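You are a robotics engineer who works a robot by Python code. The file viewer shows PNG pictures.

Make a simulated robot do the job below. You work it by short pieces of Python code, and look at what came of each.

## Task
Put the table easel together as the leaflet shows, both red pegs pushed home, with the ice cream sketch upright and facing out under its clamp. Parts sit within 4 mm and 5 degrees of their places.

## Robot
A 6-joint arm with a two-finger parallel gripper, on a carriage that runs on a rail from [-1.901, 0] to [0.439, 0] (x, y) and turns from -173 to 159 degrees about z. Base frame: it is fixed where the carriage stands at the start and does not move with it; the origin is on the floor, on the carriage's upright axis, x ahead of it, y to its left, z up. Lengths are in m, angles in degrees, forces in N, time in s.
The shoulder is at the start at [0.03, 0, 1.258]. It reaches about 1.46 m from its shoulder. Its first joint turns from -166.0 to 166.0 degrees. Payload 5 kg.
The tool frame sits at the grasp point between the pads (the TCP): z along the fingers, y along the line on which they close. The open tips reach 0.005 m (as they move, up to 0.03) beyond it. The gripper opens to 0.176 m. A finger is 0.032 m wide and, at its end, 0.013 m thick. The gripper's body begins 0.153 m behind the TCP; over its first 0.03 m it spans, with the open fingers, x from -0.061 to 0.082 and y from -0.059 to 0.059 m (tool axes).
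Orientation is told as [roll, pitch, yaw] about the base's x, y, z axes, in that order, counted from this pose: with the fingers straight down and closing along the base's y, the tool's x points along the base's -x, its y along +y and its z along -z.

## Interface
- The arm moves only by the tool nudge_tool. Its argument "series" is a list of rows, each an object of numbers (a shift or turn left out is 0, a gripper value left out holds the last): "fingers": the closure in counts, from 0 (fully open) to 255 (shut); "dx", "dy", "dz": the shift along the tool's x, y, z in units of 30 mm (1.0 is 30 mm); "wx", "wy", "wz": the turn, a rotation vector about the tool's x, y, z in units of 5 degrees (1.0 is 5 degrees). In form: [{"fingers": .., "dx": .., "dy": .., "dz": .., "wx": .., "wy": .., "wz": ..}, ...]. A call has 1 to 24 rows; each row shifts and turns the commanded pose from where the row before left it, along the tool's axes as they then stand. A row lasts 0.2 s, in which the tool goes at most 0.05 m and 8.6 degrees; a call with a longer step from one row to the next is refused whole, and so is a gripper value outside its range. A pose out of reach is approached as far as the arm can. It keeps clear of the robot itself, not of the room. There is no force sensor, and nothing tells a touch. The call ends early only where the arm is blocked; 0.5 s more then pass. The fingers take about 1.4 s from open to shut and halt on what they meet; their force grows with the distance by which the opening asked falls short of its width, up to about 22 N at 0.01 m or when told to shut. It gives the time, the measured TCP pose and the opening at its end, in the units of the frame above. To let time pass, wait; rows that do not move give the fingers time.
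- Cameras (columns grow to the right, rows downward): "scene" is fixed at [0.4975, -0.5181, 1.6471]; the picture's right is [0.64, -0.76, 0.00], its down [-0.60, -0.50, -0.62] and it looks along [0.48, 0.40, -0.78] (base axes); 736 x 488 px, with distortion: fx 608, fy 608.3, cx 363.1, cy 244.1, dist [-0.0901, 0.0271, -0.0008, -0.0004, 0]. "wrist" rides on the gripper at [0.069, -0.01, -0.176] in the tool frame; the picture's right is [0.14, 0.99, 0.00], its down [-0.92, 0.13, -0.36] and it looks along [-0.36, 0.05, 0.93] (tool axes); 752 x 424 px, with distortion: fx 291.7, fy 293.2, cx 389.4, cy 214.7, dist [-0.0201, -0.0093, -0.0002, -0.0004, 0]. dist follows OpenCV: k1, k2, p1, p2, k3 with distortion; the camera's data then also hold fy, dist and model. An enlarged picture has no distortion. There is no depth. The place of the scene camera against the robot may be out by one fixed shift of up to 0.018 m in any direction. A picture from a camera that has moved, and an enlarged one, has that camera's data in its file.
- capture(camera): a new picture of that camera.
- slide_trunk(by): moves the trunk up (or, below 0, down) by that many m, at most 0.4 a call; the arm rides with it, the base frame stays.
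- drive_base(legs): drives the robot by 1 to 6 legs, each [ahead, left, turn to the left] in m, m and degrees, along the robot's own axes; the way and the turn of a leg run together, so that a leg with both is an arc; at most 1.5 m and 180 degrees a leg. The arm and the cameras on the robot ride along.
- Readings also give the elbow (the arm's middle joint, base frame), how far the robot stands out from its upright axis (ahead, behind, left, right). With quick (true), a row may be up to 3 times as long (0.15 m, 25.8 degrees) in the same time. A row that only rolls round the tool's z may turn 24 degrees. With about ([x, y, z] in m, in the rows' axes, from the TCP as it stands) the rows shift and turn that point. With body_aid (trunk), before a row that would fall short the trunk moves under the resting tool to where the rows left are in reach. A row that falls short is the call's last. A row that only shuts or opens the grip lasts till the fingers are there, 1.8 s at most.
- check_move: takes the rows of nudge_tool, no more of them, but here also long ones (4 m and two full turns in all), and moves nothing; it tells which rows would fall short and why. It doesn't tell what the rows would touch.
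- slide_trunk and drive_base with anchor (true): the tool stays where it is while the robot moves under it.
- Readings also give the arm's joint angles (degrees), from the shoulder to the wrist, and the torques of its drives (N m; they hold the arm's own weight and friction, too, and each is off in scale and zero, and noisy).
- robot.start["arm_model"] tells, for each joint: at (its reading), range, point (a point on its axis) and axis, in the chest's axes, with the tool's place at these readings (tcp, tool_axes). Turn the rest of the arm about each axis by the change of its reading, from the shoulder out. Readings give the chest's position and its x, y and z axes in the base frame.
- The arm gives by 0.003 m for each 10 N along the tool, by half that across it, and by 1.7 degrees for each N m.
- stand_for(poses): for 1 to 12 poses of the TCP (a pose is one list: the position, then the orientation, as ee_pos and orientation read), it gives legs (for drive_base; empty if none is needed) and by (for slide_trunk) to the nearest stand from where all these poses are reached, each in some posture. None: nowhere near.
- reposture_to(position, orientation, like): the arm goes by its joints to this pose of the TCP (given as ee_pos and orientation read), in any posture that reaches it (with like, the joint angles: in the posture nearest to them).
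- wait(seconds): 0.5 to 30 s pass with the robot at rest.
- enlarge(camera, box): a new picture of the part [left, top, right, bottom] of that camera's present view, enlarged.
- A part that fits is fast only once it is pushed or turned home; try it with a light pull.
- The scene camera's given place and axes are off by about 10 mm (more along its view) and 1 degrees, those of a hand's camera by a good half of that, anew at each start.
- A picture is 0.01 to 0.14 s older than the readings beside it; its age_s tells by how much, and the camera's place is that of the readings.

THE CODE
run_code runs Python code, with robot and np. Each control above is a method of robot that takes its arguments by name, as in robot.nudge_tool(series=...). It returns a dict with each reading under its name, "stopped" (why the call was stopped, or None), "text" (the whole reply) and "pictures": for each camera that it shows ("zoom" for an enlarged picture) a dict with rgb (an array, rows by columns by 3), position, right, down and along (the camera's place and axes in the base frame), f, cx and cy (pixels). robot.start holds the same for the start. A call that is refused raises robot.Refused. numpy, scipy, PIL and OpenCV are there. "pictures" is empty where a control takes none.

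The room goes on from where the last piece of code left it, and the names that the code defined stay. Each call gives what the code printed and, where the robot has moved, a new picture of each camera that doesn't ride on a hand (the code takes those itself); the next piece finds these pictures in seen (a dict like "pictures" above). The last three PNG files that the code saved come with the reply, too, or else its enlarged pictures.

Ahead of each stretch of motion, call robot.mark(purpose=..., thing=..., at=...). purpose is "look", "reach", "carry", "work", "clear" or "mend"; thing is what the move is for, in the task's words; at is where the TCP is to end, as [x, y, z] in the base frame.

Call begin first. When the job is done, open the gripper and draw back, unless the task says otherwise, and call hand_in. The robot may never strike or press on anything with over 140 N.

Request:
begin()

```text
The code runs in /workdir/runs/start0.
time_s: 0.0
ee_pos: [0.6748, 0.0598, 1.0623]
orientation: [0.0, 0.0, 0.0]
grip_width: 0.1759
joint angles: [-5.3, 31.9, 0.0, 119.4, 0.0, 28.7, 5.3]
joint torques: [8.03, -58.0, -3.01, -15.0, -0.77, -0.13, -0.25]
elbow: [0.4097, 0.0345, 1.7863]
trunk travel left (down, up): [-0.225, 0.125]
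robot x, y, heading: [-0.0031, 0.0013, 0.1]
stands out: [0.735, 2.131, 0.354, 0.247]
chest position: [-0.0006, -0.0007, 1.2578]
chest axes: [[1.0, 0.0, 0.0], [0.0, 1.0, 0.0], [0.0, 0.0, 1.0]]
at 0 s; pictures: scene
```

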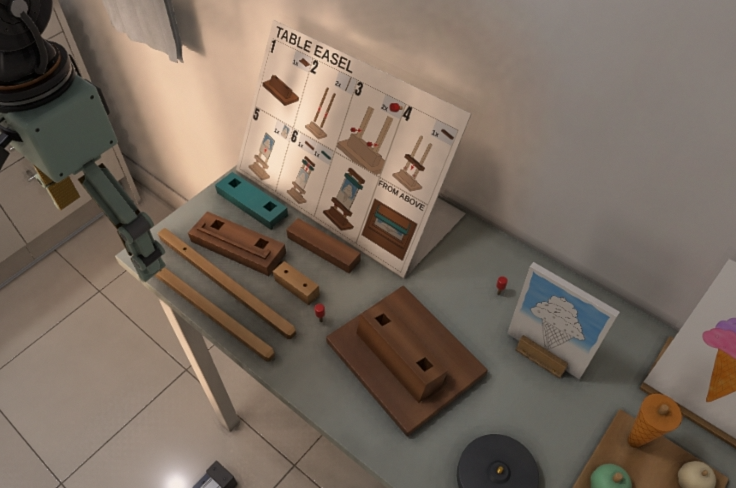

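```python
from PIL import Image
import numpy as np, cv2
print(robot.start.keys())
print({k:v for k,v in robot.start.items() if k not in('pictures','text')})
def save(p,name): Image.fromarray(np.asarray(p['rgb']).astype('uint8')).save(name)
r=robot.enlarge(camera='scene',box=[230,10,480,280]); p=r['pictures']['zoom']; print({k:(v if k!='rgb' else v.shape) for k,v in p.items()}); save(p,'a.png')
r=robot.enlarge(camera='scene',box=[140,160,380,370]); save(r['pictures']['zoom'],'b.png')
r=robot.capture(camera='wrist'); p=r['pictures']['wrist']; save(p,'c.png');print({k:(v if k!='rgb' else v.shape) for k,v in p.items()})
```

```text
dict_keys(['stopped', 'text', 'time_s', 'ee_pos', 'orientation', 'grip_width', 'joint angles', 'joint torques', 'elbow', 'trunk travel left (down, up)', 'robot x, y, heading', 'stands out', 'chest position', 'chest axes', 'pictures', 'arm_model'])
{'stopped': None, 'time_s': 0.0, 'ee_pos': [0.6748, 0.0598, 1.0623], 'orientation': [0.0, 0.0, 0.0], 'grip_width': 0.1759, 'joint angles': [-5.3, 31.9, 0.0, 119.4, 0.0, 28.7, 5.3], 'joint torques': [8.03, -58.0, -3.01, -15.0, -0.77, -0.13, -0.25], 'elbow': [0.4097, 0.0345, 1.7863], 'trunk travel left (down, up)': [-0.225, 0.125], 'robot x, y, heading': [-0.0031, 0.0013, 0.1], 'stands out': [0.735, 2.131, 0.354, 0.247], 'chest position': [-0.0006, -0.0007, 1.2578], 'chest axes': [[1.0, 0.0, 0.0], [0.0, 1.0, 0.0], [0.0, 0.0, 1.0]], 'arm_model': {'at': [-5.31, 31.92, 0.0, 119.4, 0.0, 28.68, 5.31], 'range': [[-164.0, 164.0], [-84.0, 118.0], [0.0, 0.0], [2.0, 147.0], [-164.0, 164.0], [-115.0, 115.0], [-172.0, 172.0]], 'point': [[0.03, 0.0, -0.178], [0.03, 0.0, 0.0], [0.1326, 0.0095, 0.1654], [0.4101, 0.0353, 0.5276], [0.5213, 0.0456, 0.4171], [0.6742, 0.0598, 0.1365], [0.6742, 0.0598, 0.0665]], 'axis': [[0.0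, 0.0, -1.0], [-0.0925, 0.9957, 0.0], [0.0, 0.0, 0.0], [-0.0925, 0.9957, 0.0], [0.4779, 0.0444, -0.8773], [-0.0925, 0.9957, 0.0], [0.0001, 0.0, -1.0]], 'slides': [False, False, False, False, False, False, False], 'tcp': [0.6742, 0.0598, -0.1965], 'tool_axes': [[-1.0, 0.0, -0.0001], [0.0, 1.0, 0.0], [0.0001, 0.0, -1.0]]}}
{'position': array([ 0.4975, -0.5181,  1.6471]), 'right': array([ 0.6445, -0.7646,  0.    ]), 'down': array([-0.597 , -0.5032, -0.6247]), 'along': array([ 0.4777,  0.4026, -0.7808]), 'f': 1079.9, 'cx': 382.5, 'cy': 422.2, 'age_s': 0.08, 'rgb': (486, 736, 3)}
{'position': array([0.6064, 0.0493, 1.2379]), 'right': array([-1.387e-01,  9.903e-01,  3.000e-04]), 'down': array([0.9229, 0.1291, 0.3627]), 'along': array([ 0.3592,  0.0506, -0.9319]), 'f': 291.7, 'cx': 389.4, 'cy': 214.7, 'fy': 293.2, 'dist': array([-0.0201, -0.0093, -0.0002, -0.0004,  0.    ]), 'model': 'radial', 'age_s': 0.02, 'rgb': (424, 752, 3)}
at 0 s; pictures: a.png, b.png, c.png
```

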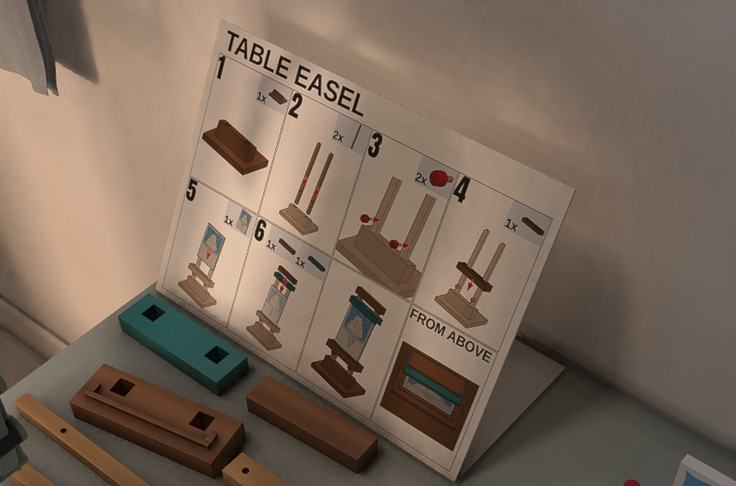

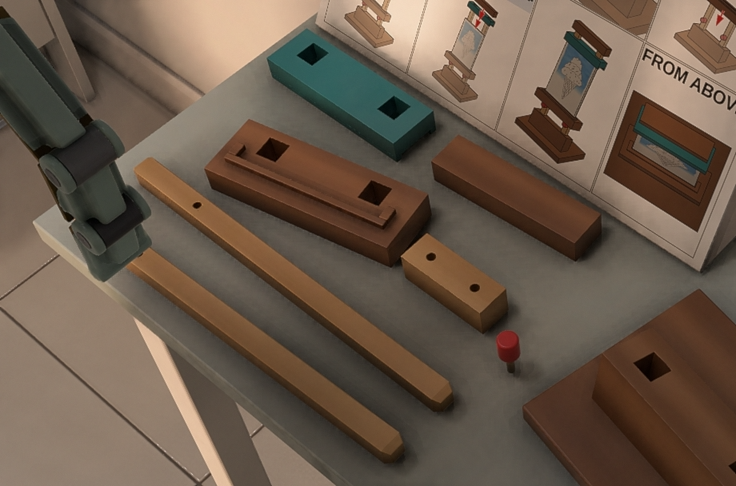

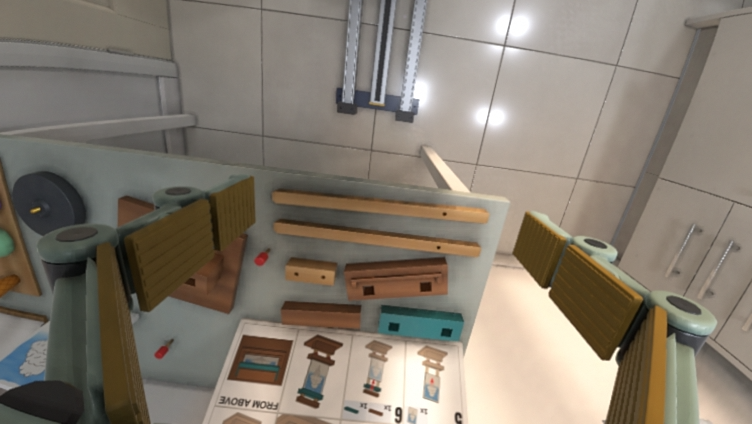

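```python
def zoom(cam,box,name=None):
    r=robot.enlarge(camera=cam,box=list(box)); p=r['pictures']['zoom']
    if name: save(p,name)
    return p
p=zoom('scene',[245,35,365,145],'a.png')
p=zoom('scene',[325,70,460,200],'b.png')
p=zoom('scene',[235,105,345,215],'c.png')
```

```text
at 0 s; pictures: a.png, b.png, c.png
```

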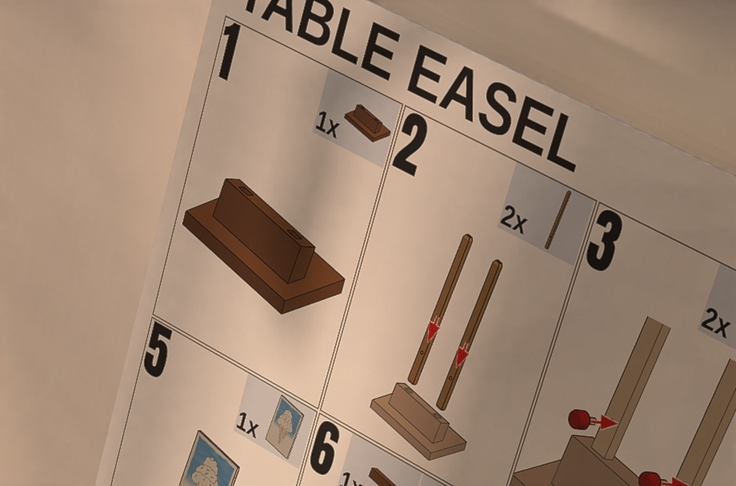

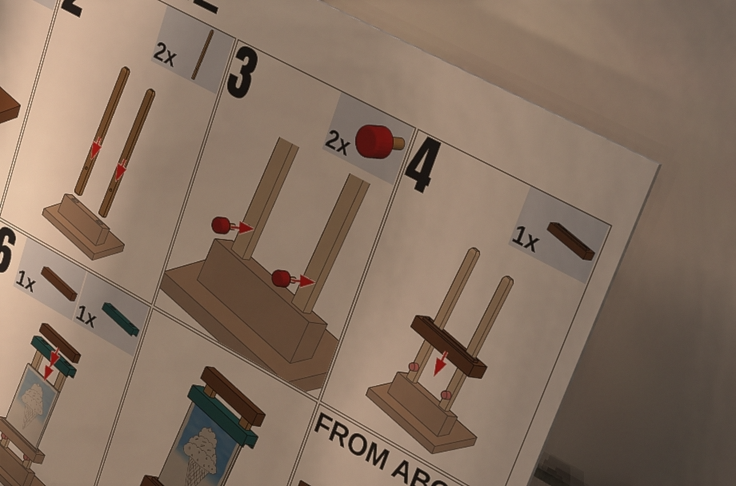

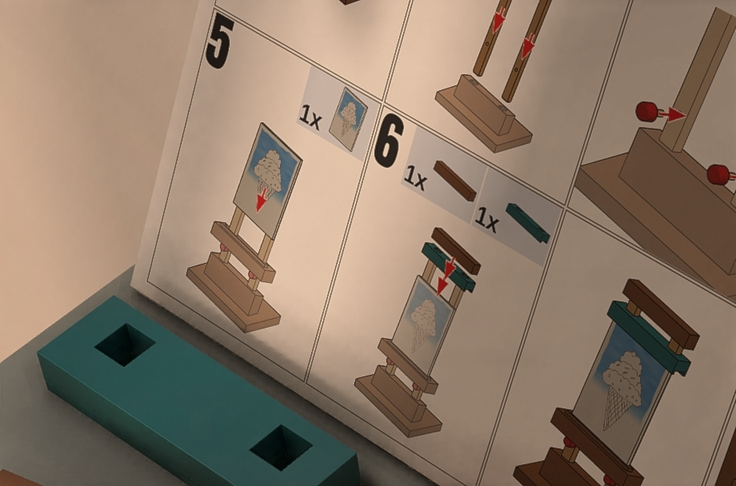

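```python
p=zoom('scene',[310,160,430,270],'a.png')
p=zoom('wrist',[215,310,345,424],'b.png')
p=zoom('wrist',[340,320,470,424],'c.png')
```

```text
at 0 s; pictures: a.png, b.png, c.png
```

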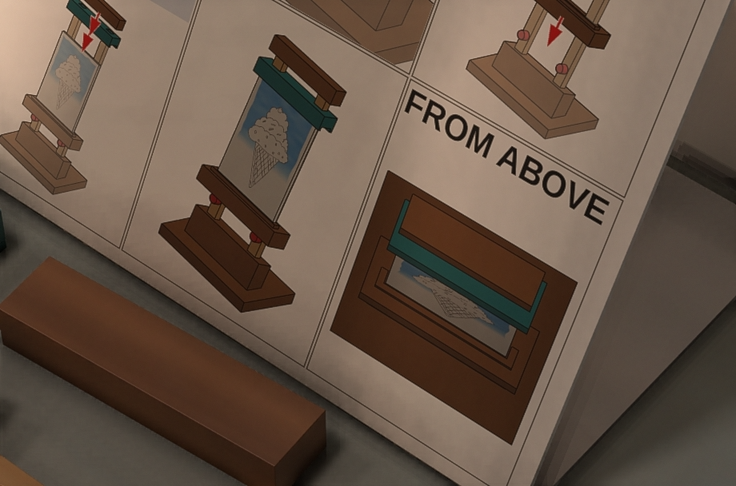

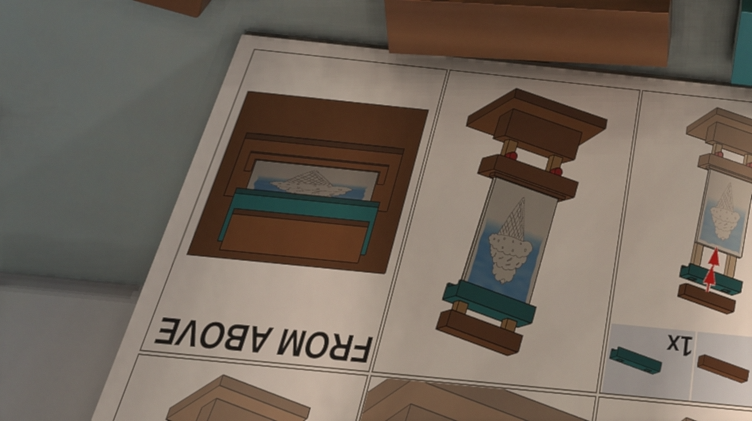

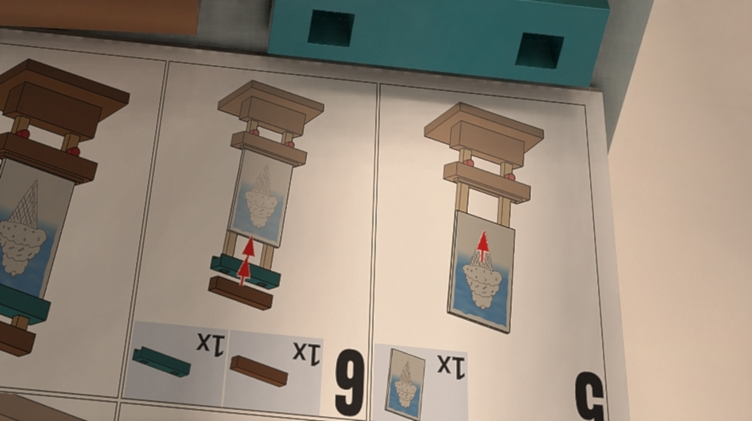

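```python
p=zoom('scene',[315,275,500,440],'a.png')
p=zoom('scene',[480,250,650,390],'b.png')
p=zoom('scene',[265,250,345,330],'c.png')
```

```text
at 0 s; pictures: a.png, b.png, c.png
```

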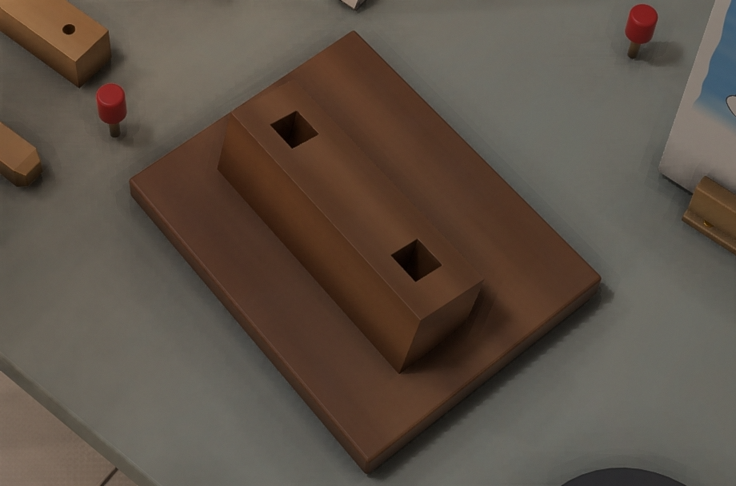

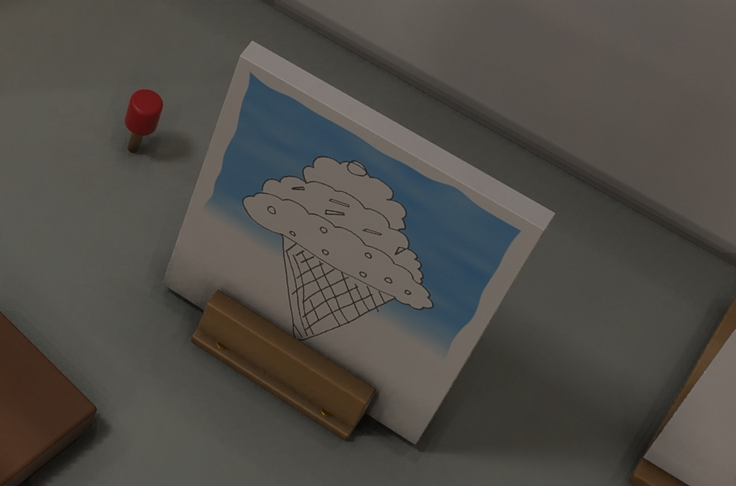

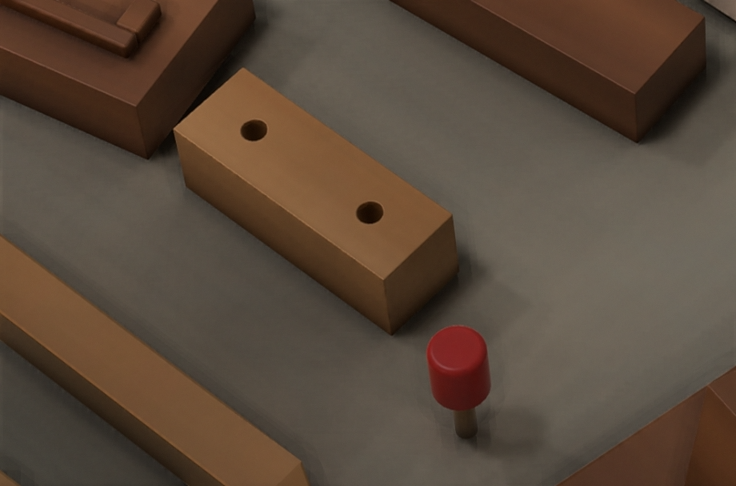

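```python
p=zoom('wrist',[250,180,500,340],'a.png')
p=zoom('wrist',[335,245,475,345],'b.png')
p=zoom('wrist',[110,180,290,370],'c.png')
```

```text
at 0 s; pictures: a.png, b.png, c.png
```

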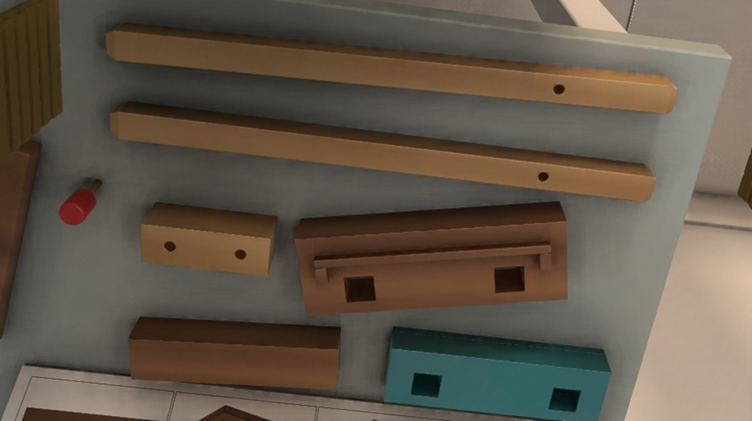

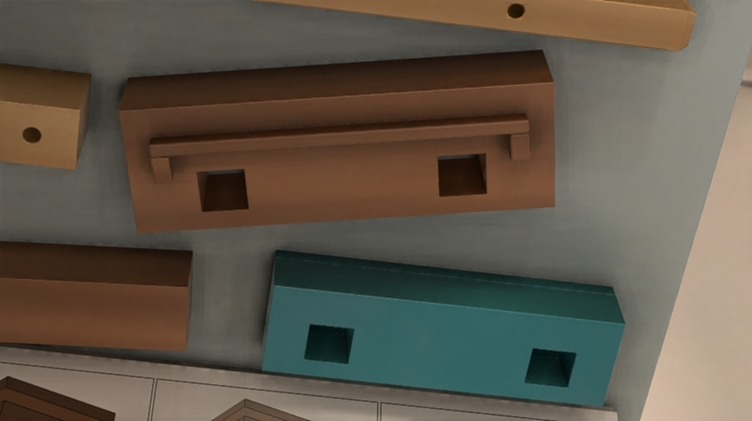

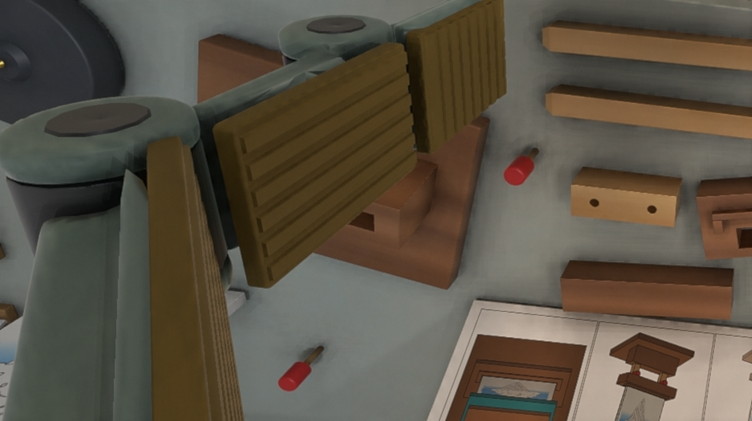

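```python
import pickle, os
from scipy.spatial.transform import Rotation as Rot
from scipy.optimize import least_squares
from PIL import ImageDraw
np.set_printoptions(precision=4,suppress=True,linewidth=160)
R0=np.diag([-1.,1,-1])
def o2R(o): return Rot.from_euler('xyz',o,degrees=True).as_matrix()@R0
def R2o(R): return Rot.from_matrix(R@R0.T).as_euler('xyz',degrees=True)
PICS={}
def zoom(cam,box,key=None,name=None):
    r=robot.enlarge(camera=cam,box=[int(b) for b in box]); p=dict(r['pictures']['zoom']); p['cam']=cam
    p['ee']=r.get('ee_pos'); p['ori']=r.get('orientation')
    if key: PICS[key]=p
    if name: save(p,name)
    return p
def cap(cam,key=None,name=None):
    r=robot.capture(camera=cam); p=dict(r['pictures'][cam]); p['cam']=cam
    p['ee']=r.get('ee_pos'); p['ori']=r.get('orientation')
    if key: PICS[key]=p
    if name: save(p,name)
    return p
r=robot.enlarge(camera='scene',box=[320,280,440,360]); print(r.keys()); print(r['text'])
def bright(p,g=0.7):
    a=np.asarray(p['rgb']).astype(float); m=np.percentile(a,99.5); return (np.clip(a/m,0,1)**g*255).astype('uint8')
def saveb(p,name,g=0.7,s=1):
    im=Image.fromarray(bright(p,g))
    if s!=1: im=im.resize((im.width*s,im.height*s),Image.BICUBIC)
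    im.save(name)
saveb(zoom('scene',[322,283,444,364],'s_base1'),'a.png')
saveb(zoom('scene',[370,340,492,421],'s_base2'),'b.png')
saveb(zoom('scene',[350,185,472,266],'s_above'),'c.png')
p=cap('scene','s0'); print({k:(v if k!='rgb' else v.shape) for k,v in p.items()})
p=cap('wrist','w0')
for k in ['s_base1','s_base2']: print({k:(v if k!='rgb' else v.shape) for k,v in PICS[k].items()})
```

```text
dict_keys(['stopped', 'text', '6.04 times; it has an f, cx and cy of its own', 'pictures'])
6.04 times; it has an f, cx and cy of its own
{'position': array([ 0.4975, -0.5181,  1.6471]), 'right': array([ 0.6445, -0.7646,  0.    ]), 'down': array([-0.597 , -0.5032, -0.6247]), 'along': array([ 0.4777,  0.4026, -0.7808]), 'f': 608.0, 'cx': 363.1, 'cy': 244.1, 'fy': 608.3, 'dist': array([-0.0901,  0.0271, -0.0008, -0.0004,  0.    ]), 'model': 'radial', 'age_s': 0.08, 'rgb': (488, 736, 3), 'cam': 'scene', 'ee': None, 'ori': None}
{'position': array([ 0.4975, -0.5181,  1.6471]), 'right': array([ 0.6445, -0.7646,  0.    ]), 'down': array([-0.597 , -0.5032, -0.6247]), 'along': array([ 0.4777,  0.4026, -0.7808]), 'f': 3623.9, 'cx': 248.4, 'cy': -232.0, 'age_s': 0.08, 'rgb': (486, 736, 3), 'cam': 'scene', 'ee': None, 'ori': None}
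{'position': array([ 0.4975, -0.5181,  1.6471]), 'right': array([ 0.6445, -0.7646,  0.    ]), 'down': array([-0.597 , -0.5032, -0.6247]), 'along': array([ 0.4777,  0.4026, -0.7808]), 'f': 3567.6, 'cx': -35.3, 'cy': -564.1, 'age_s': 0.08, 'rgb': (486, 736, 3), 'cam': 'scene', 'ee': None, 'ori': None}
at 0 s; pictures: a.png, b.png, c.png
```

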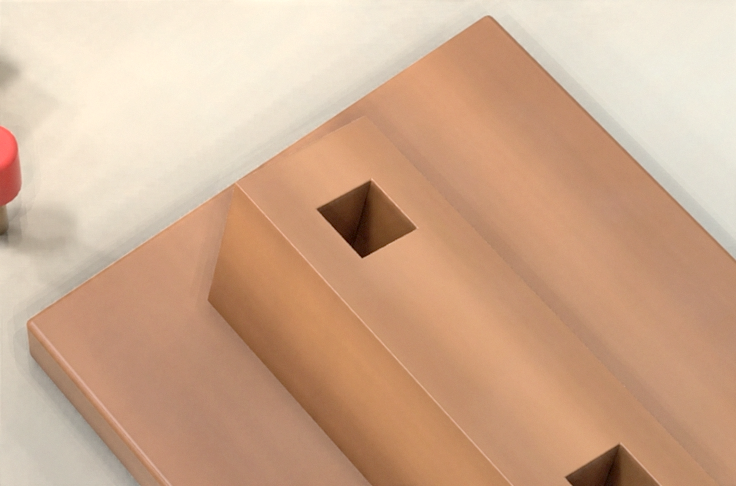

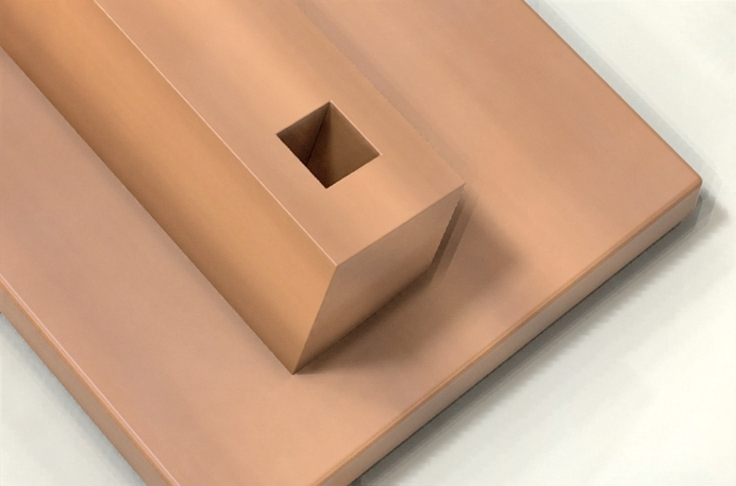

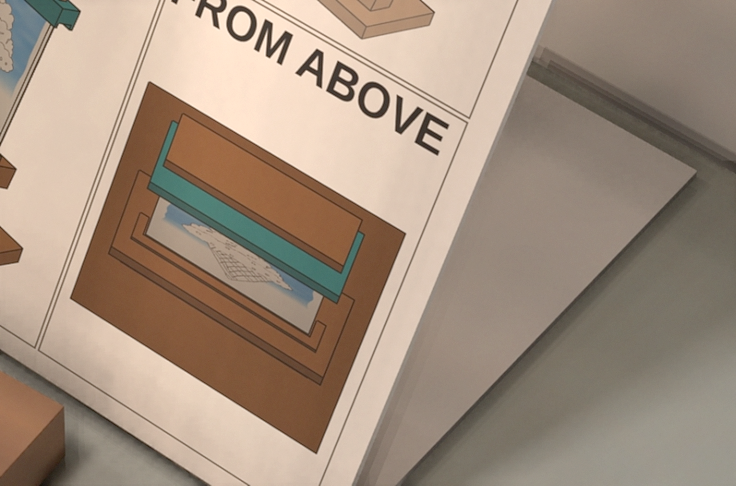

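```python
saveb(zoom('scene',[180,200,302,281],'s_shelf'),'a.png')
saveb(zoom('scene',[200,160,322,241],'s_teal'),'b.png')
saveb(zoom('scene',[262,212,384,293],'s_top'),'c.png')
```

```text
at 0 s; pictures: a.png, b.png, c.png
```

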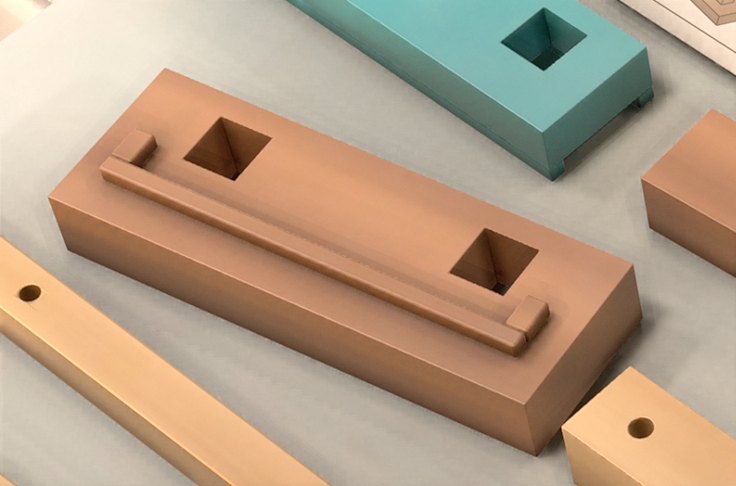

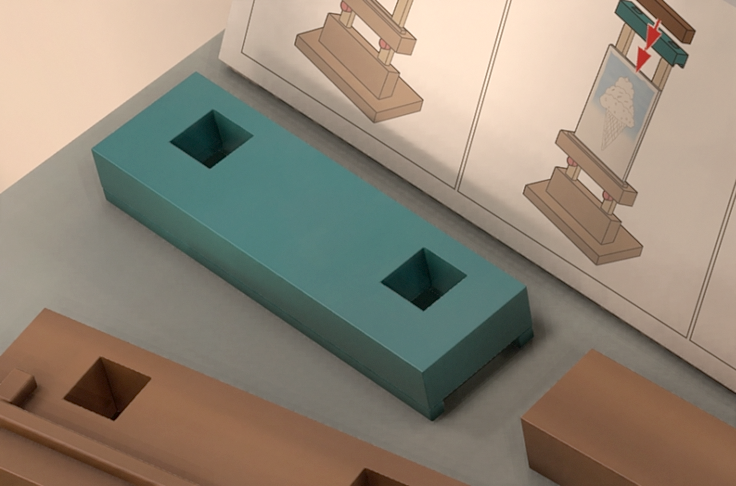

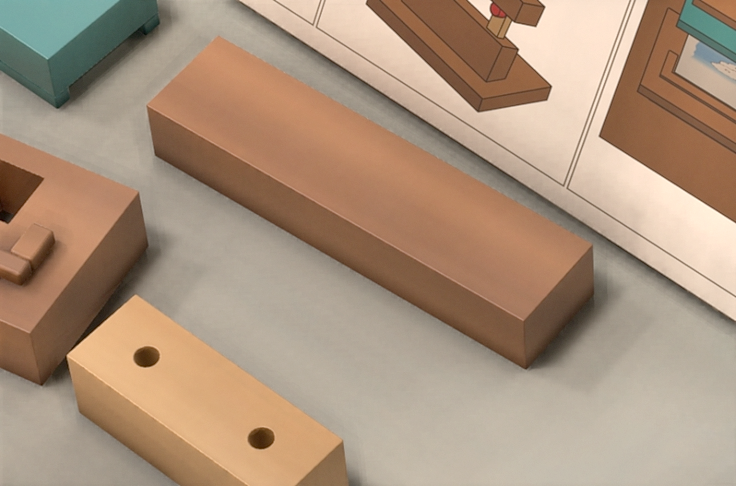

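```python
saveb(zoom('wrist',[335,245,460,315],'w0_shelf'),'a.png')
saveb(zoom('wrist',[360,285,485,355],'w0_teal'),'b.png')
saveb(zoom('wrist',[245,245,385,335],'w0_top'),'c.png')
```

```text
at 0 s; pictures: a.png, b.png, c.png
```

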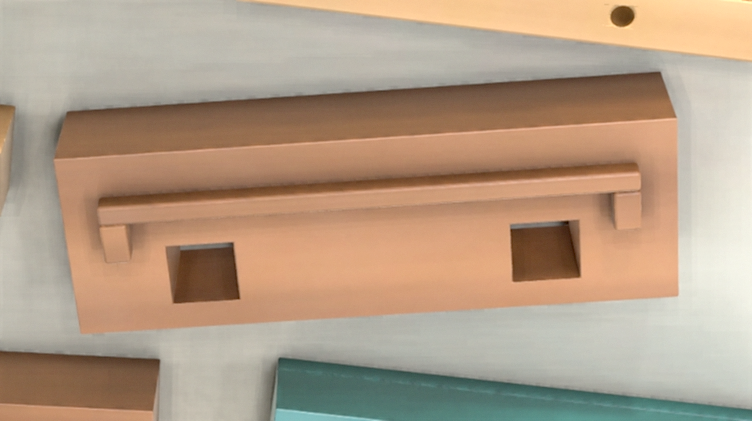

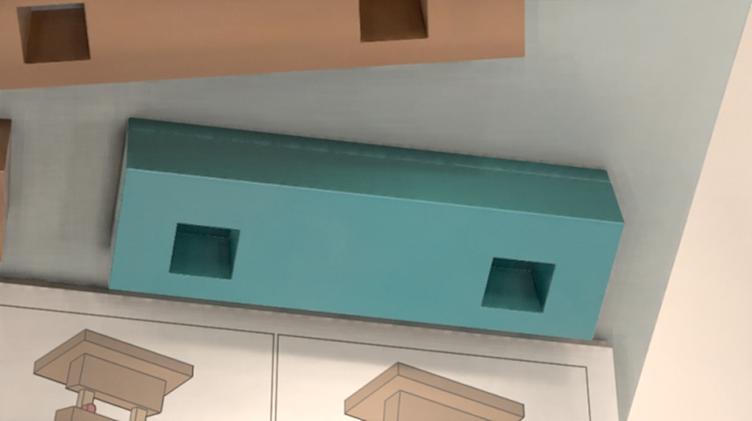

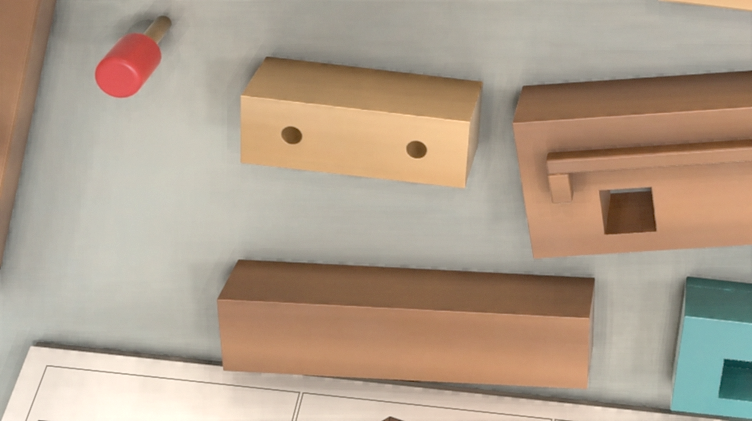

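```python
def camR(p): 
    M=np.array([p['right'],p['down'],p['along']],float).T
    U,S,Vt=np.linalg.svd(M); return U@Vt
def ray_c(p,u,v):
    fx=p['f']; fy=p.get('fy',fx)
    if 'dist' in p:
        K=np.array([[fx,0,p['cx']],[0,fy,p['cy']],[0,0,1]])
        x,y=cv2.undistortPoints(np.array([[[u,v]]],float),K,np.array(p['dist'],float))[0,0]
    else: x,y=(u-p['cx'])/fx,(v-p['cy'])/fy
    return np.array([x,y,1.])
def pose(p): return np.array(p['position'],float),camR(p)
def ray(p,u,v):
    c,R=pose(p); d=R@ray_c(p,u,v); return c,d/np.linalg.norm(d)
def proj(p,X,cR=None):
    c,R=pose(p) if cR is None else cR
    Y=(np.atleast_2d(X)-c)@R; x=Y[:,0]/Y[:,2]; y=Y[:,1]/Y[:,2]
    if 'dist' in p:
        k1,k2,p1,p2,k3=p['dist']; r2=x*x+y*y; s=1+k1*r2+k2*r2*r2+k3*r2**3
        x,y=x*s+2*p1*x*y+p2*(r2+2*x*x), y*s+p1*(r2+2*y*y)+2*p2*x*y
    return np.c_[p['f']*x+p['cx'],p.get('fy',p['f'])*y+p['cy']]
def tri(obs):
    A=np.zeros((3,3));b=np.zeros(3);rs=[]
    for k,u,v in obs:
        c,d=ray(PICS[k],u,v); M=np.eye(3)-np.outer(d,d); A+=M;b+=M@c; rs.append((c,M))
    X=np.linalg.solve(A,b); return X,[round(1000*np.linalg.norm(M@(X-c)),1) for c,M in rs]
def onz(k,u,v,z):
    c,d=ray(PICS[k],u,v); return c+d*(z-c[2])/d[2]
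OBS={}
def add(name,*o): OBS.setdefault(name,[]).extend(o)
for n,s,w in [('A',(49,197),(677,118)),('B',(166,68),(678,295)),('C',(634,263),(80,333)),('D',(525,403),(55,158)),('A0',(67,249),(660,72)),('D0',(536,455),(67,112))]:
    add('sh'+n,('s_shelf',*s),('w0_shelf',*w))
for n,s,w in [('A',(92,149),(624,222)),('B',(197,72),(592,339)),('C',(527,287),(108,289)),('D',(421,372),(126,168)),('A0',(106,197),(606,170)),('D0',(432,420),(130,118))]:
    add('te'+n,('s_teal',*s),('w0_teal',*w))
for n,s,w in [('A',(147,104),(590,317)),('B',(219,36),(587,387)),('C',(593,245),(223,370)),('D',(524,320),(218,298)),('A0',(155,155),(595,278)),('D0',(527,368),(239,260))]:
    add('tb'+n,('s_top',*s),('w0_top',*w))
for n,o in OBS.items(): print(n,*tri(o))
```

```text
shA [0.8357 0.1781 0.8106] [np.float64(9.8), np.float64(9.8)]
shB [0.8899 0.1879 0.8162] [np.float64(9.9), np.float64(9.9)]
shC [0.9267 0.0207 0.8174] [np.float64(8.9), np.float64(8.9)]
shD [0.8713 0.009  0.8146] [np.float64(8.6), np.float64(8.6)]
shA0 [0.836  0.1784 0.7847] [np.float64(9.7), np.float64(9.7)]
shD0 [0.8717 0.0089 0.7889] [np.float64(8.8), np.float64(8.8)]
teA [0.9422 0.2274 0.8197] [np.float64(10.0), np.float64(10.0)]
teB [0.9861 0.2268 0.8214] [np.float64(10.0), np.float64(10.0)]
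teC [0.9902 0.0792 0.8183] [np.float64(9.6), np.float64(9.6)]
teD [0.9452 0.0793 0.8173] [np.float64(9.4), np.float64(9.4)]
teA0 [0.9435 0.2284 0.7954] [np.float64(9.8), np.float64(9.8)]
teD0 [0.947  0.0803 0.7921] [np.float64(9.4), np.float64(9.4)]
tbA [0.9527 0.0443 0.8155] [np.float64(8.9), np.float64(8.9)]
tbB [0.9854 0.0464 0.8166] [np.float64(9.0), np.float64(9.0)]
tbC [ 0.9972 -0.0935  0.8164] [np.float64(8.6), np.float64(8.6)]
tbD [ 0.9644 -0.0958  0.8151] [np.float64(8.3), np.float64(8.3)]
tbA0 [0.9531 0.0442 0.7916] [np.float64(9.3), np.float64(9.3)]
tbD0 [ 0.9653 -0.0959  0.791 ] [np.float64(8.5), np.float64(8.5)]
at 0 s; pictures: none, as the robot has not moved
```

```python
saveb(zoom('scene',[120,210,242,291],'s_postA'),'a.png')
saveb(zoom('scene',[225,290,347,371],'s_postB'),'b.png')
saveb(zoom('scene',[0,60,240,300],'s_grip'),'c.png')
```

```text
at 0 s; pictures: a.png, b.png, c.png
```

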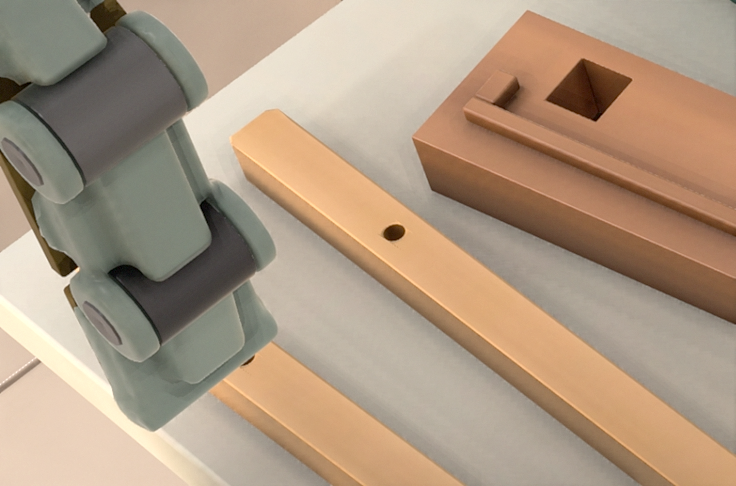

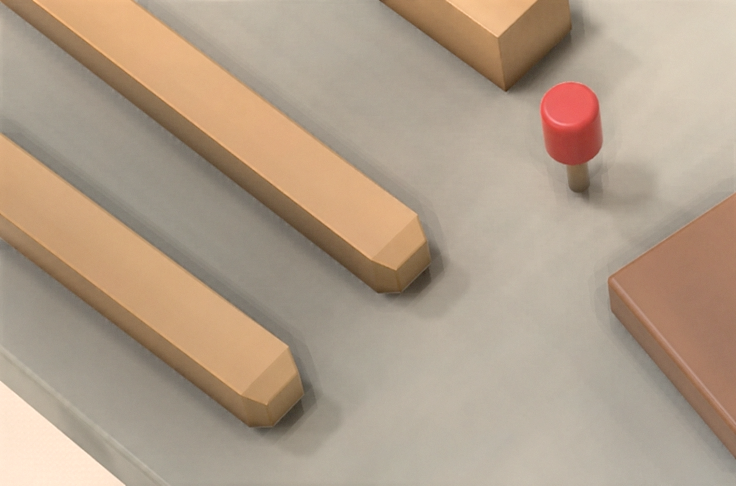

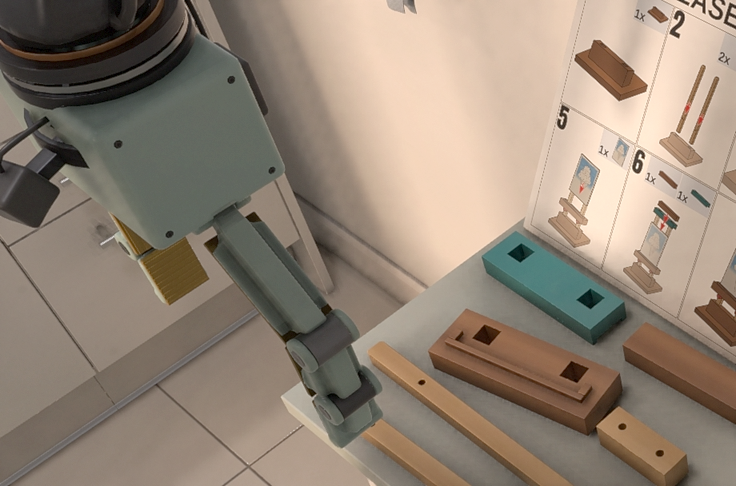

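```python
saveb(zoom('wrist',[400,190,525,260],'w0_postA'),'a.png')
saveb(zoom('wrist',[225,180,350,250],'w0_postB'),'b.png')
saveb(zoom('scene',[480,250,650,390],'s_sketch'),'c.png')
```

```text
at 0 s; pictures: a.png, b.png, c.png
```

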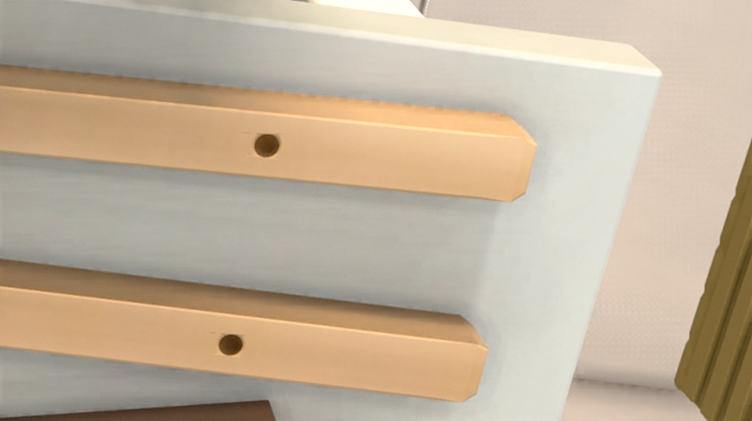

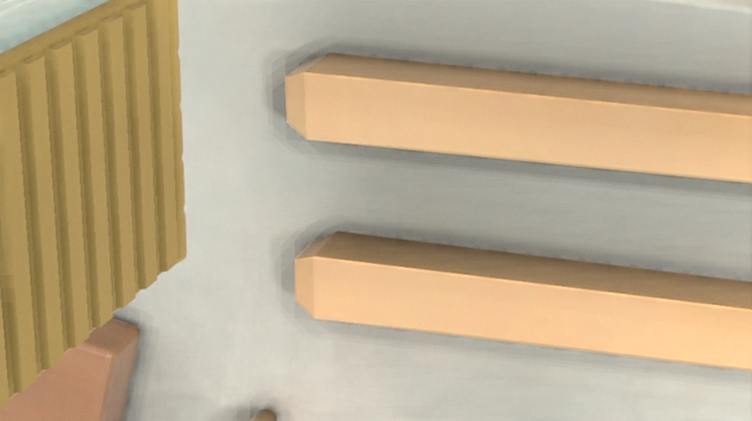

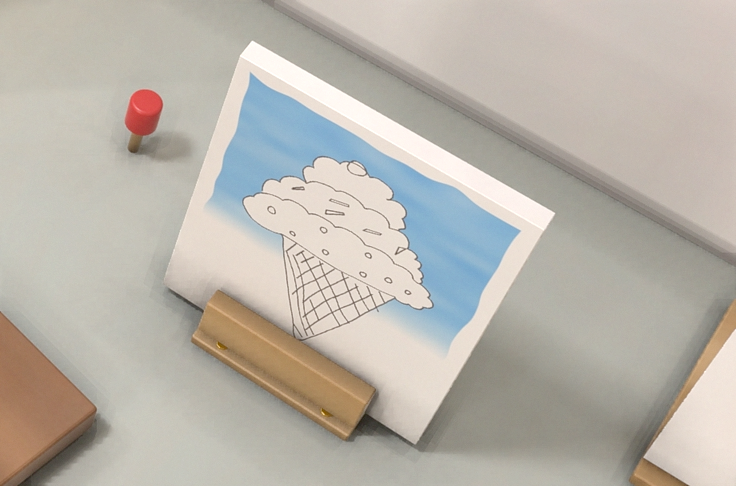

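```python
def Rz(a): return Rot.from_euler('z',a,degrees=True).as_matrix()
def Ry(a): return Rot.from_euler('y',a,degrees=True).as_matrix()
def Rx(a): return Rot.from_euler('x',a,degrees=True).as_matrix()
def rv(v): return Rot.from_rotvec(np.asarray(v,float),degrees=True).as_matrix()
# parameters: value, prior mean, prior sigma
PAR={}
def par(n,v,s):
    if n not in PAR: PAR[n]=[float(v),float(v),float(s)]
for a in 'xyz': par('s_t'+a,0,0.012); par('s_r'+a,0,0.8); par('w_t'+a,0,0.004); par('w_r'+a,0,0.45)
par('zt',0.79,0.05)
def val(): return {k:v[0] for k,v in PAR.items()}
def truecam(p,P=None):
    P=P or val(); c=np.array(p['position'],float); R=p.get('_R')
    if R is None: R=p['_R']=camR(p)
    k='s' if p['cam']=='scene' else 'w'
    c2=c+R@np.array([P[k+'_tx'],P[k+'_ty'],P[k+'_tz']]); R2=R@rv([P[k+'_rx'],P[k+'_ry'],P[k+'_rz']])
    vk=p.get('view')
    if vk and vk+'_tx' in P:
        c2=c2+np.array([P[vk+'_tx'],P[vk+'_ty'],P[vk+'_tz']]); R2=rv([P[vk+'_rx'],P[vk+'_ry'],P[vk+'_rz']])@R2
    return c2,R2
def pose(p): return truecam(p)
def frame2(P,n): return np.array([P[n+'x'],P[n+'y'],P['zt']]),Rz(P[n+'a'])
def boxpts(F,n,o,R,x0,x1,y0,y1,z0,z1):
    for nm,x,y in (('A',x0,y1),('B',x1,y1),('C',x1,y0),('D',x0,y0)):
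        F[n+nm]=o+R@np.array([x,y,z1]); F[n+nm+'0']=o+R@np.array([x,y,z0])
par('pitch',0.1,0.02)
for n,x,y,a,w,l,h in (('sh',0.88,0.1,12,0.056,0.173,0.026),('te',0.966,0.153,1,0.045,0.148,0.025),('tb',0.975,-0.025,5,0.033,0.14,0.024),('ba',0.9,-0.27,-10,0.15,0.2,0.014),('ho',0.87,-0.04,-2,0.028,0.08,0.028)):
    par(n+'x',x,.05);par(n+'y',y,.05);par(n+'a',a,20);par(n+'w',w,.03);par(n+'l',l,.05);par(n+'h',h,.02)
for n in ('sh','te'): par(n+'hx',0.012,0.02); par(n+'hs',0.02,0.01)
par('bkx',-0.01,.03);par('bkz',0.055,.03);par('bkw',0.044,.02);par('bkl',0.15,.03);par('lean',12,10);par('bhx',0,0.01);par('bhs',0.019,.01)
for n,x,y in (('p1',0.745,0.02),('p2',0.8,0.02)): par(n+'x',x,.05);par(n+'y',y,.05);par(n+'a',0,20)
par('pw',0.018,.005);par('pl',0.33,.03);par('pc',0.008,.005);par('ph',0.065,.02);par('hod',0.02,0.01)
for n,x,y in (('g1',0.85,-0.13),('g2',1.08,-0.3)): par(n+'x',x,.05);par(n+'y',y,.05)
par('gl',0.04,.02)
EXTRA=[]
def feats(P):
    F={}
    for n in ('sh','te','tb','ba','ho'):
        o,R=frame2(P,n); w,l,h=P[n+'w']/2,P[n+'l']/2,P[n+'h']
        boxpts(F,n,o,R,-w,w,-l,l,0,h)
        if n in('sh','te'):
            s=P[n+'hs']/2
            for m,y in (('L',P['pitch']/2),('R',-P['pitch']/2)): boxpts(F,n+m,o,R,P[n+'hx']-s,P[n+'hx']+s,y-s,y+s,0,h)
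        if n=='ho':
            F['hoL']=o+R@np.array([0,P['hod'],h]);F['hoR']=o+R@np.array([0,-P['hod'],h])
    o,R=frame2(P,'ba'); ob=o+R@np.array([P['bkx'],0,P['bkz']]); Rb=R@Ry(P['lean']); w,l=P['bkw']/2,P['bkl']/2
    boxpts(F,'bk',ob,Rb,-w,w,-l,l,-0.03,0)
    for nm in 'ABCD':
        a=F['bk'+nm]; d=Rb[:,2]; F['bk'+nm+'0']=a-d*(a[2]-P['zt']-P['bah'])/d[2]
    s=P['bhs']/2
    for m,y in (('L',P['pitch']/2),('R',-P['pitch']/2)): boxpts(F,'bk'+m,ob,Rb,P['bhx']-s,P['bhx']+s,y-s,y+s,-0.02,0)
    for n in('p1','p2'):
        o,R=frame2(P,n); w=P['pw']/2; l=P['pl']/2
        boxpts(F,n,o,R,-w,w,-l+P['pc'],l-P['pc'],0,2*w); F[n+'H']=o+R@np.array([0,l-P['ph'],2*w])
    for n in('g1','g2'):
        F[n+'0']=np.array([P[n+'x'],P[n+'y'],P['zt']]);F[n+'T']=F[n+'0']+[0,0,P['gl']]
    for f in EXTRA: f(P,F)
    return F
EDG=[]
def resid(P,detail=False):
    F=feats(P); cams={}; out=[]; lab=[]
    for n,os_ in OBS.items():
        for o in os_:
            k,u,v=o[:3]; s=o[3] if len(o)>3 else 1.2
            if k not in cams: cams[k]=truecam(PICS[k],P)
            e=(proj(PICS[k],F[n],cams[k])[0]-[u,v]); out+=list(e/s); lab.append((n,k,e.round(1)))
    for k,a,b,uv,s in EDG:
        if k not in cams: cams[k]=truecam(PICS[k],P)
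        q=proj(PICS[k],np.array([F[a],F[b]]),cams[k]); t=q[1]-q[0]; t/=np.linalg.norm(t); e=(uv-q[0])@np.array([-t[1],t[0]])
        out+=list(e/s); lab.append((a+'-'+b,k,e.round(1)))
    return lab if detail else np.array(out)
def solve(free=None,show=3.0):
    ks=[k for k in PAR if free is None or free(k)]; P0=val()
    sg=np.array([PAR[k][2] for k in ks]); mu=np.array([PAR[k][1] for k in ks]); x0=(np.array([PAR[k][0] for k in ks])-mu)/sg
    def f(x):
        P=dict(P0); P.update(zip(ks,mu+x*sg)); r=resid(P); r=np.sign(r)*np.sqrt(2*4*(np.sqrt(1+r*r/4)-1)); return np.r_[r,x]
    s=least_squares(f,x0,method='lm',max_nfev=40*len(ks))
    for k,v in zip(ks,mu+s.x*sg): PAR[k][0]=float(v)
    C=np.linalg.inv(s.jac.T@s.jac); SD=dict(zip(ks,np.sqrt(np.diag(C))*sg))
    r=resid(val()); print('rms',np.sqrt(np.mean(r**2)).round(2),len(r))
    for l in resid(val(),True):
        if np.abs(l[2]).max()>show: print('  ',l)
    return SD
def rep(SD,pre=None):
    print('; '.join(f"{k}={PAR[k][0]*(1 if PAR[k][2]>0.15 or k[-2:] in('rx','ry','rz') else 1000):.2f}±{SD[k]*(1 if PAR[k][2]>0.15 or k[-2:] in('rx','ry','rz') else 1000):.2f}" for k in SD if pre is None or k.startswith(pre)))
def adds(k,**kw):
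    for n,uv in kw.items(): add(n,(k,*uv))
adds('s_shelf',shLA=(184,157),shLB=(220,117),shLC=(271,137),shLD=(234,180),shRA=(450,272),shRB=(486,228),shRC=(539,251),shRD=(504,295),shC0=(641,319),p2H=(30,293),hoL=(640,428))
adds('w0_shelf',shRD=(166,246),shRA=(233,242),shRB=(240,299),shRC=(174,303),shLD=(510,224),shLA=(578,220),shLB=(580,277),shLC=(513,281),p2H=(622,16))
adds('s_teal',teLA=(170,141),teLB=(214,109),teLC=(253,135),teLD=(209,168),teRA=(381,283),teRB=(424,247),teRC=(467,275),teRD=(423,311))
adds('w0_teal',teRD=(177,223),teRA=(239,229),teRB=(233,279),teRC=(170,273),teLD=(492,257),teLA=(555,263),teLB=(544,312),teLC=(482,306))
adds('s_top',hoL=(146,356),hoR=(261,438),hoA=(67,355),hoB=(136,295),hoC=(343,441),hoA0=(79,411),tbC0=(593,298))
adds('w0_top',hoL=(416,149),hoR=(291,135),hoA=(470,121),hoB=(466,187),hoC=(241,161),hoD=(241,95),hoA0=(481,82),hoD0=(266,57),g1T=(118,76,2),g10=(163,23,3))
adds('s_postA',p2H=(394,232)); adds('w0_postA',p1H=(267,145),p2H=(231,344),p1A=(526,139,2),p1B=(511,201,2),p2A=(477,339,2),p2B=(462,402,2))
adds('s_postB',p1D=(236,392,2),p1C=(278,345,2),p2D=(363,256,2),p2C=(404,208,2),g1T=(570,103,2),g10=(579,187,3),hoD=(497,37),hoD0=(505,91))
adds('w0_postB',p1D=(305,72),p1C=(308,139),p2D=(314,256),p2C=(316,318),p1D0=(335,54,2),p2D0=(338,232,2))
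adds('s_sketch',g2T=(146,99,2),g20=(133,149,3))
adds('s_base1',bkA=(236,183),bkB=(365,116,2),bkA0=(208,299),bkLA=(317,209),bkLB=(371,180),bkLC=(416,228),bkLD=(362,258),bkRB=(619,443),baA=(26,322,3),baB=(489,14,3))
adds('s_base2',bkD=(336,264),bkC=(464,184),bkD0=(294,374),bkRA=(276,134),bkRB=(331,101),bkRC=(379,154),bkRD=(326,188),baC=(703,180,3),baC0=(699,205,4))
SD=solve(); rep(SD)
```

```text
rms 0.71 262
   ('tbC0', 's_top', array([ 0.5, -3.9]))
   ('p2A', 'w0_postA', array([0.5, 4.7]))
   ('p1C', 's_postB', array([ 4.5, -1.9]))
   ('p2C', 's_postB', array([8.5, 3.6]))
   ('p1D0', 'w0_postB', array([-3.8, -2.1]))
   ('baC0', 's_base2', array([-3.5,  0.8]))
s_tx=8.28±7.12; s_rx=0.45±0.14; w_tx=-0.19±3.82; w_rx=0.03±0.16; s_ty=-6.78±4.91; s_ry=-0.44±0.26; w_ty=-1.70±3.74; w_ry=-0.14±0.20; s_tz=6.56±9.58; s_rz=0.52±0.30; w_tz=-0.68±3.83; w_rz=0.11±0.35; zt=803.13±8.55; pitch=95.90±1.55; shx=881.15±5.83; shy=98.53±4.61; sha=12.27±0.38; shw=57.37±0.95; shl=168.97±2.73; shh=24.83±0.47; tex=969.62±7.02; tey=155.26±5.28; tea=0.21±0.39; tew=45.03±0.78; tel=149.07±2.43; teh=23.28±0.46; tbx=975.03±7.00; tby=-23.16±4.52; tba=4.28±0.40; tbw=33.04±0.60; tbl=139.15±2.24; tbh=22.95±0.49; bax=895.91±6.24; bay=-266.86±5.90; baa=-12.32±0.39; baw=159.02±2.75; bal=198.64±3.35; bah=14.66±1.80; hox=885.15±5.84; hoy=-44.67±4.26; hoa=0.14±0.41; how=27.41±0.51; hol=79.31±1.29; hoh=26.65±0.52; shhx=11.06±0.24; shhs=18.74±0.33; tehx=4.62±0.19; tehs=18.85±0.34; bkx=-6.86±0.60; bkz=57.51±1.98; bkw=42.89±0.79; bkl=149.55±2.44; lean=11.78±0.41; bhx=0.22±0.23; bhs=18.24±0.34; p1x=755.87±4.50; p1y=58.50±4.16; p1a=1.85±0.38; p2x=810.62±5.01; p2y=60.48±4.27; p2a=0.22±0.38; pw=17.79±0.36; pl=336.98±10.32; pc=7.12±4.63; ph=72.84±4.69; hod=22.01±0.40; g1x=862.03±5.62; g1y=-121.08±4.52; g2x=1091.92±8.94; g2y=-314.50±6.93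; gl=39.93±1.08
at 0 s; pictures: none, as the robot has not moved
```

```python
AM=robot.start['arm_model']; IDX=[0,1,3,4,5,6]
AT=np.array(AM['at'])[IDX]; RNG=np.array(AM['range'])[IDX]; PT=np.array(AM['point'])[IDX]; AX=np.array(AM['axis'])[IDX]; AX/=np.linalg.norm(AX,axis=1)[:,None]
TCP0=np.array(AM['tcp']); TA=np.array(AM['tool_axes']).T
CHEST=np.array(robot.start['chest position']); CHR=np.eye(3)
def fk(q,full=False):
    R=np.eye(3);t=np.zeros(3);pts=[]
    for i in range(6):
        pts.append(CHEST+CHR@(R@PT[i]+t))
        Ri=rv(AX[i]*(q[i]-AT[i])); t=t+R@(PT[i]-Ri@PT[i]); R=R@Ri
    p=CHEST+CHR@(R@TCP0+t); Rt=CHR@R@TA
    return (p,Rt,pts) if full else (p,Rt)
def ik(p,R,q0):
    def f(q):
        a,B=fk(q); return np.r_[(a-p)*1000,Rot.from_matrix(B@R.T).as_rotvec(degrees=True)*5]
    s=least_squares(f,np.array(q0,float),method='lm'); return s.x,np.abs(s.fun).max()
def slerp(Ra,Rb,t): return rv(Rot.from_matrix(Rb@Ra.T).as_rotvec(degrees=True)*t)@Ra
def track(poses,q0,n=12,show=True):
    q=np.array(q0,float); out=[]
    for (pa,Ra),(pb,Rb) in zip(poses[:-1],poses[1:]):
        qs=[]
        for t in np.linspace(0,1,n+1)[1:]:
            q,e=ik(pa+(pb-pa)*t,slerp(Ra,Rb,t),q); qs.append(q)
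        qs=np.array(qs); out.append(qs)
        if show: print('end',q.round(0),'min',qs.min(0).round(0),'max',qs.max(0).round(0),'out' if (qs<RNG[:,0]).any() or (qs>RNG[:,1]).any() else '')
    return q
P=val(); F=feats(P)
def easel(P):
    o,R=frame2(P,'ba'); Rb=R@Ry(P['lean']); return o+R@np.array([P['bkx'],0,P['bkz']])+Rb[:,0]*P['bhx'],Rb
E0,ER=easel(P); print(E0,ER)
def toolR(z,x):
    z=np.array(z,float);z/=np.linalg.norm(z);x=np.array(x,float);x=x-z*(x@z);x/=np.linalg.norm(x);return np.c_[x,np.cross(z,x),z]
pS=np.array(robot.start['ee_pos'])
for sgn in (1,-1):
  for tilt in (0,25,40):
    print('cam', 'up' if sgn>0 else 'down','tilt',tilt)
    # post frame: x=back (from hole face into the post), z=up the post
    Rp=np.c_[[0,0,-1],[1,0,0],[0,-1,0]].astype(float); Rp[:,1]=np.cross(Rp[:,2],Rp[:,0])
    G=toolR(Ry(tilt)@[1,0,0],[0,0,sgn])
    Ra=Rp@G; Rb=ER@G
    pa=np.array([0.756,0.05,0.83]); pb=E0+ER@np.array([0,-0.048,0.16])
    track([(pS,R0),(pa,Ra),(pb,Rb)],AT)
```

```text
[ 0.8894 -0.2654  0.8606] [[ 0.9564  0.2133  0.1994]
 [-0.2088  0.977  -0.0435]
 [-0.2041  0.      0.979 ]]
cam up tilt 0
end [ -4.  54. 110.   0.  16. -86.] min [ -5.  34. 110.   0.  16. -86.] max [ -4.  54. 119.   0.  27.  -2.] 
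end [  24.   59.  122. -191.   79.   -0.] min [  -4.   50.  112. -191.   12.  -66.] max [ 24.  59. 127. -26.  79.  17.] out
cam up tilt 25
end [   7.   57.  108.   56.   30. -150.] min [  -4.   33.  108.    4.   17. -150.] max [  7.  57. 121.  59.  30.  -6.] 
end [  23.   48.  118.  -13.  -39. -176.] min [   7.   46.  109.  -47.  -39. -176.] max [ 23.  55. 118.  51.  26. -90.] out
cam up tilt 40
end [  13.   61.  105.   63.   45. -161.] min [  -4.   33.  105.    6.   17. -161.] max [ 13.  61. 123.  75.  45.  -9.] 
end [  22.   45.  110.  154.   14. -342.] min [  13.   45.  104.   33.    4. -342.] max [  22.   59.  110.  154.   41. -162.] out
cam down tilt 0
end [ -4.  54. 110.   0.  16.  94.] min [ -5.  34. 110.   0.  16.  13.] max [ -4.  54. 119.   0.  27.  94.] 
end [  24.   59.  122. -191.   79.  180.] min [  -4.   50.  112. -191.   12.  114.] max [ 24.  59. 127. -26.  79. 197.] out
cam down tilt 25
end [  7.  57. 108.  56.  30.  30.] min [ -4.  34. 108.   4.  29.   8.] max [  7.  57. 118.  56.  31.  30.] 
end [ 23.  48. 118. -13. -39.   4.] min [  7.  46. 109. -47. -39.   4.] max [ 23.  55. 118.  51.  26.  90.] 
cam down tilt 40
end [ 13.  61. 105.  63.  45.  19.] min [ -4.  34. 105.   6.  31.   6.] max [ 13.  61. 117.  63.  45.  19.] 
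end [  22.   45.  110.  154.   14. -162.] min [  13.   45.  104.   33.    4. -162.] max [ 22.  59. 110. 154.  41.  18.]
at 0 s; pictures: none, as the robot has not moved
```

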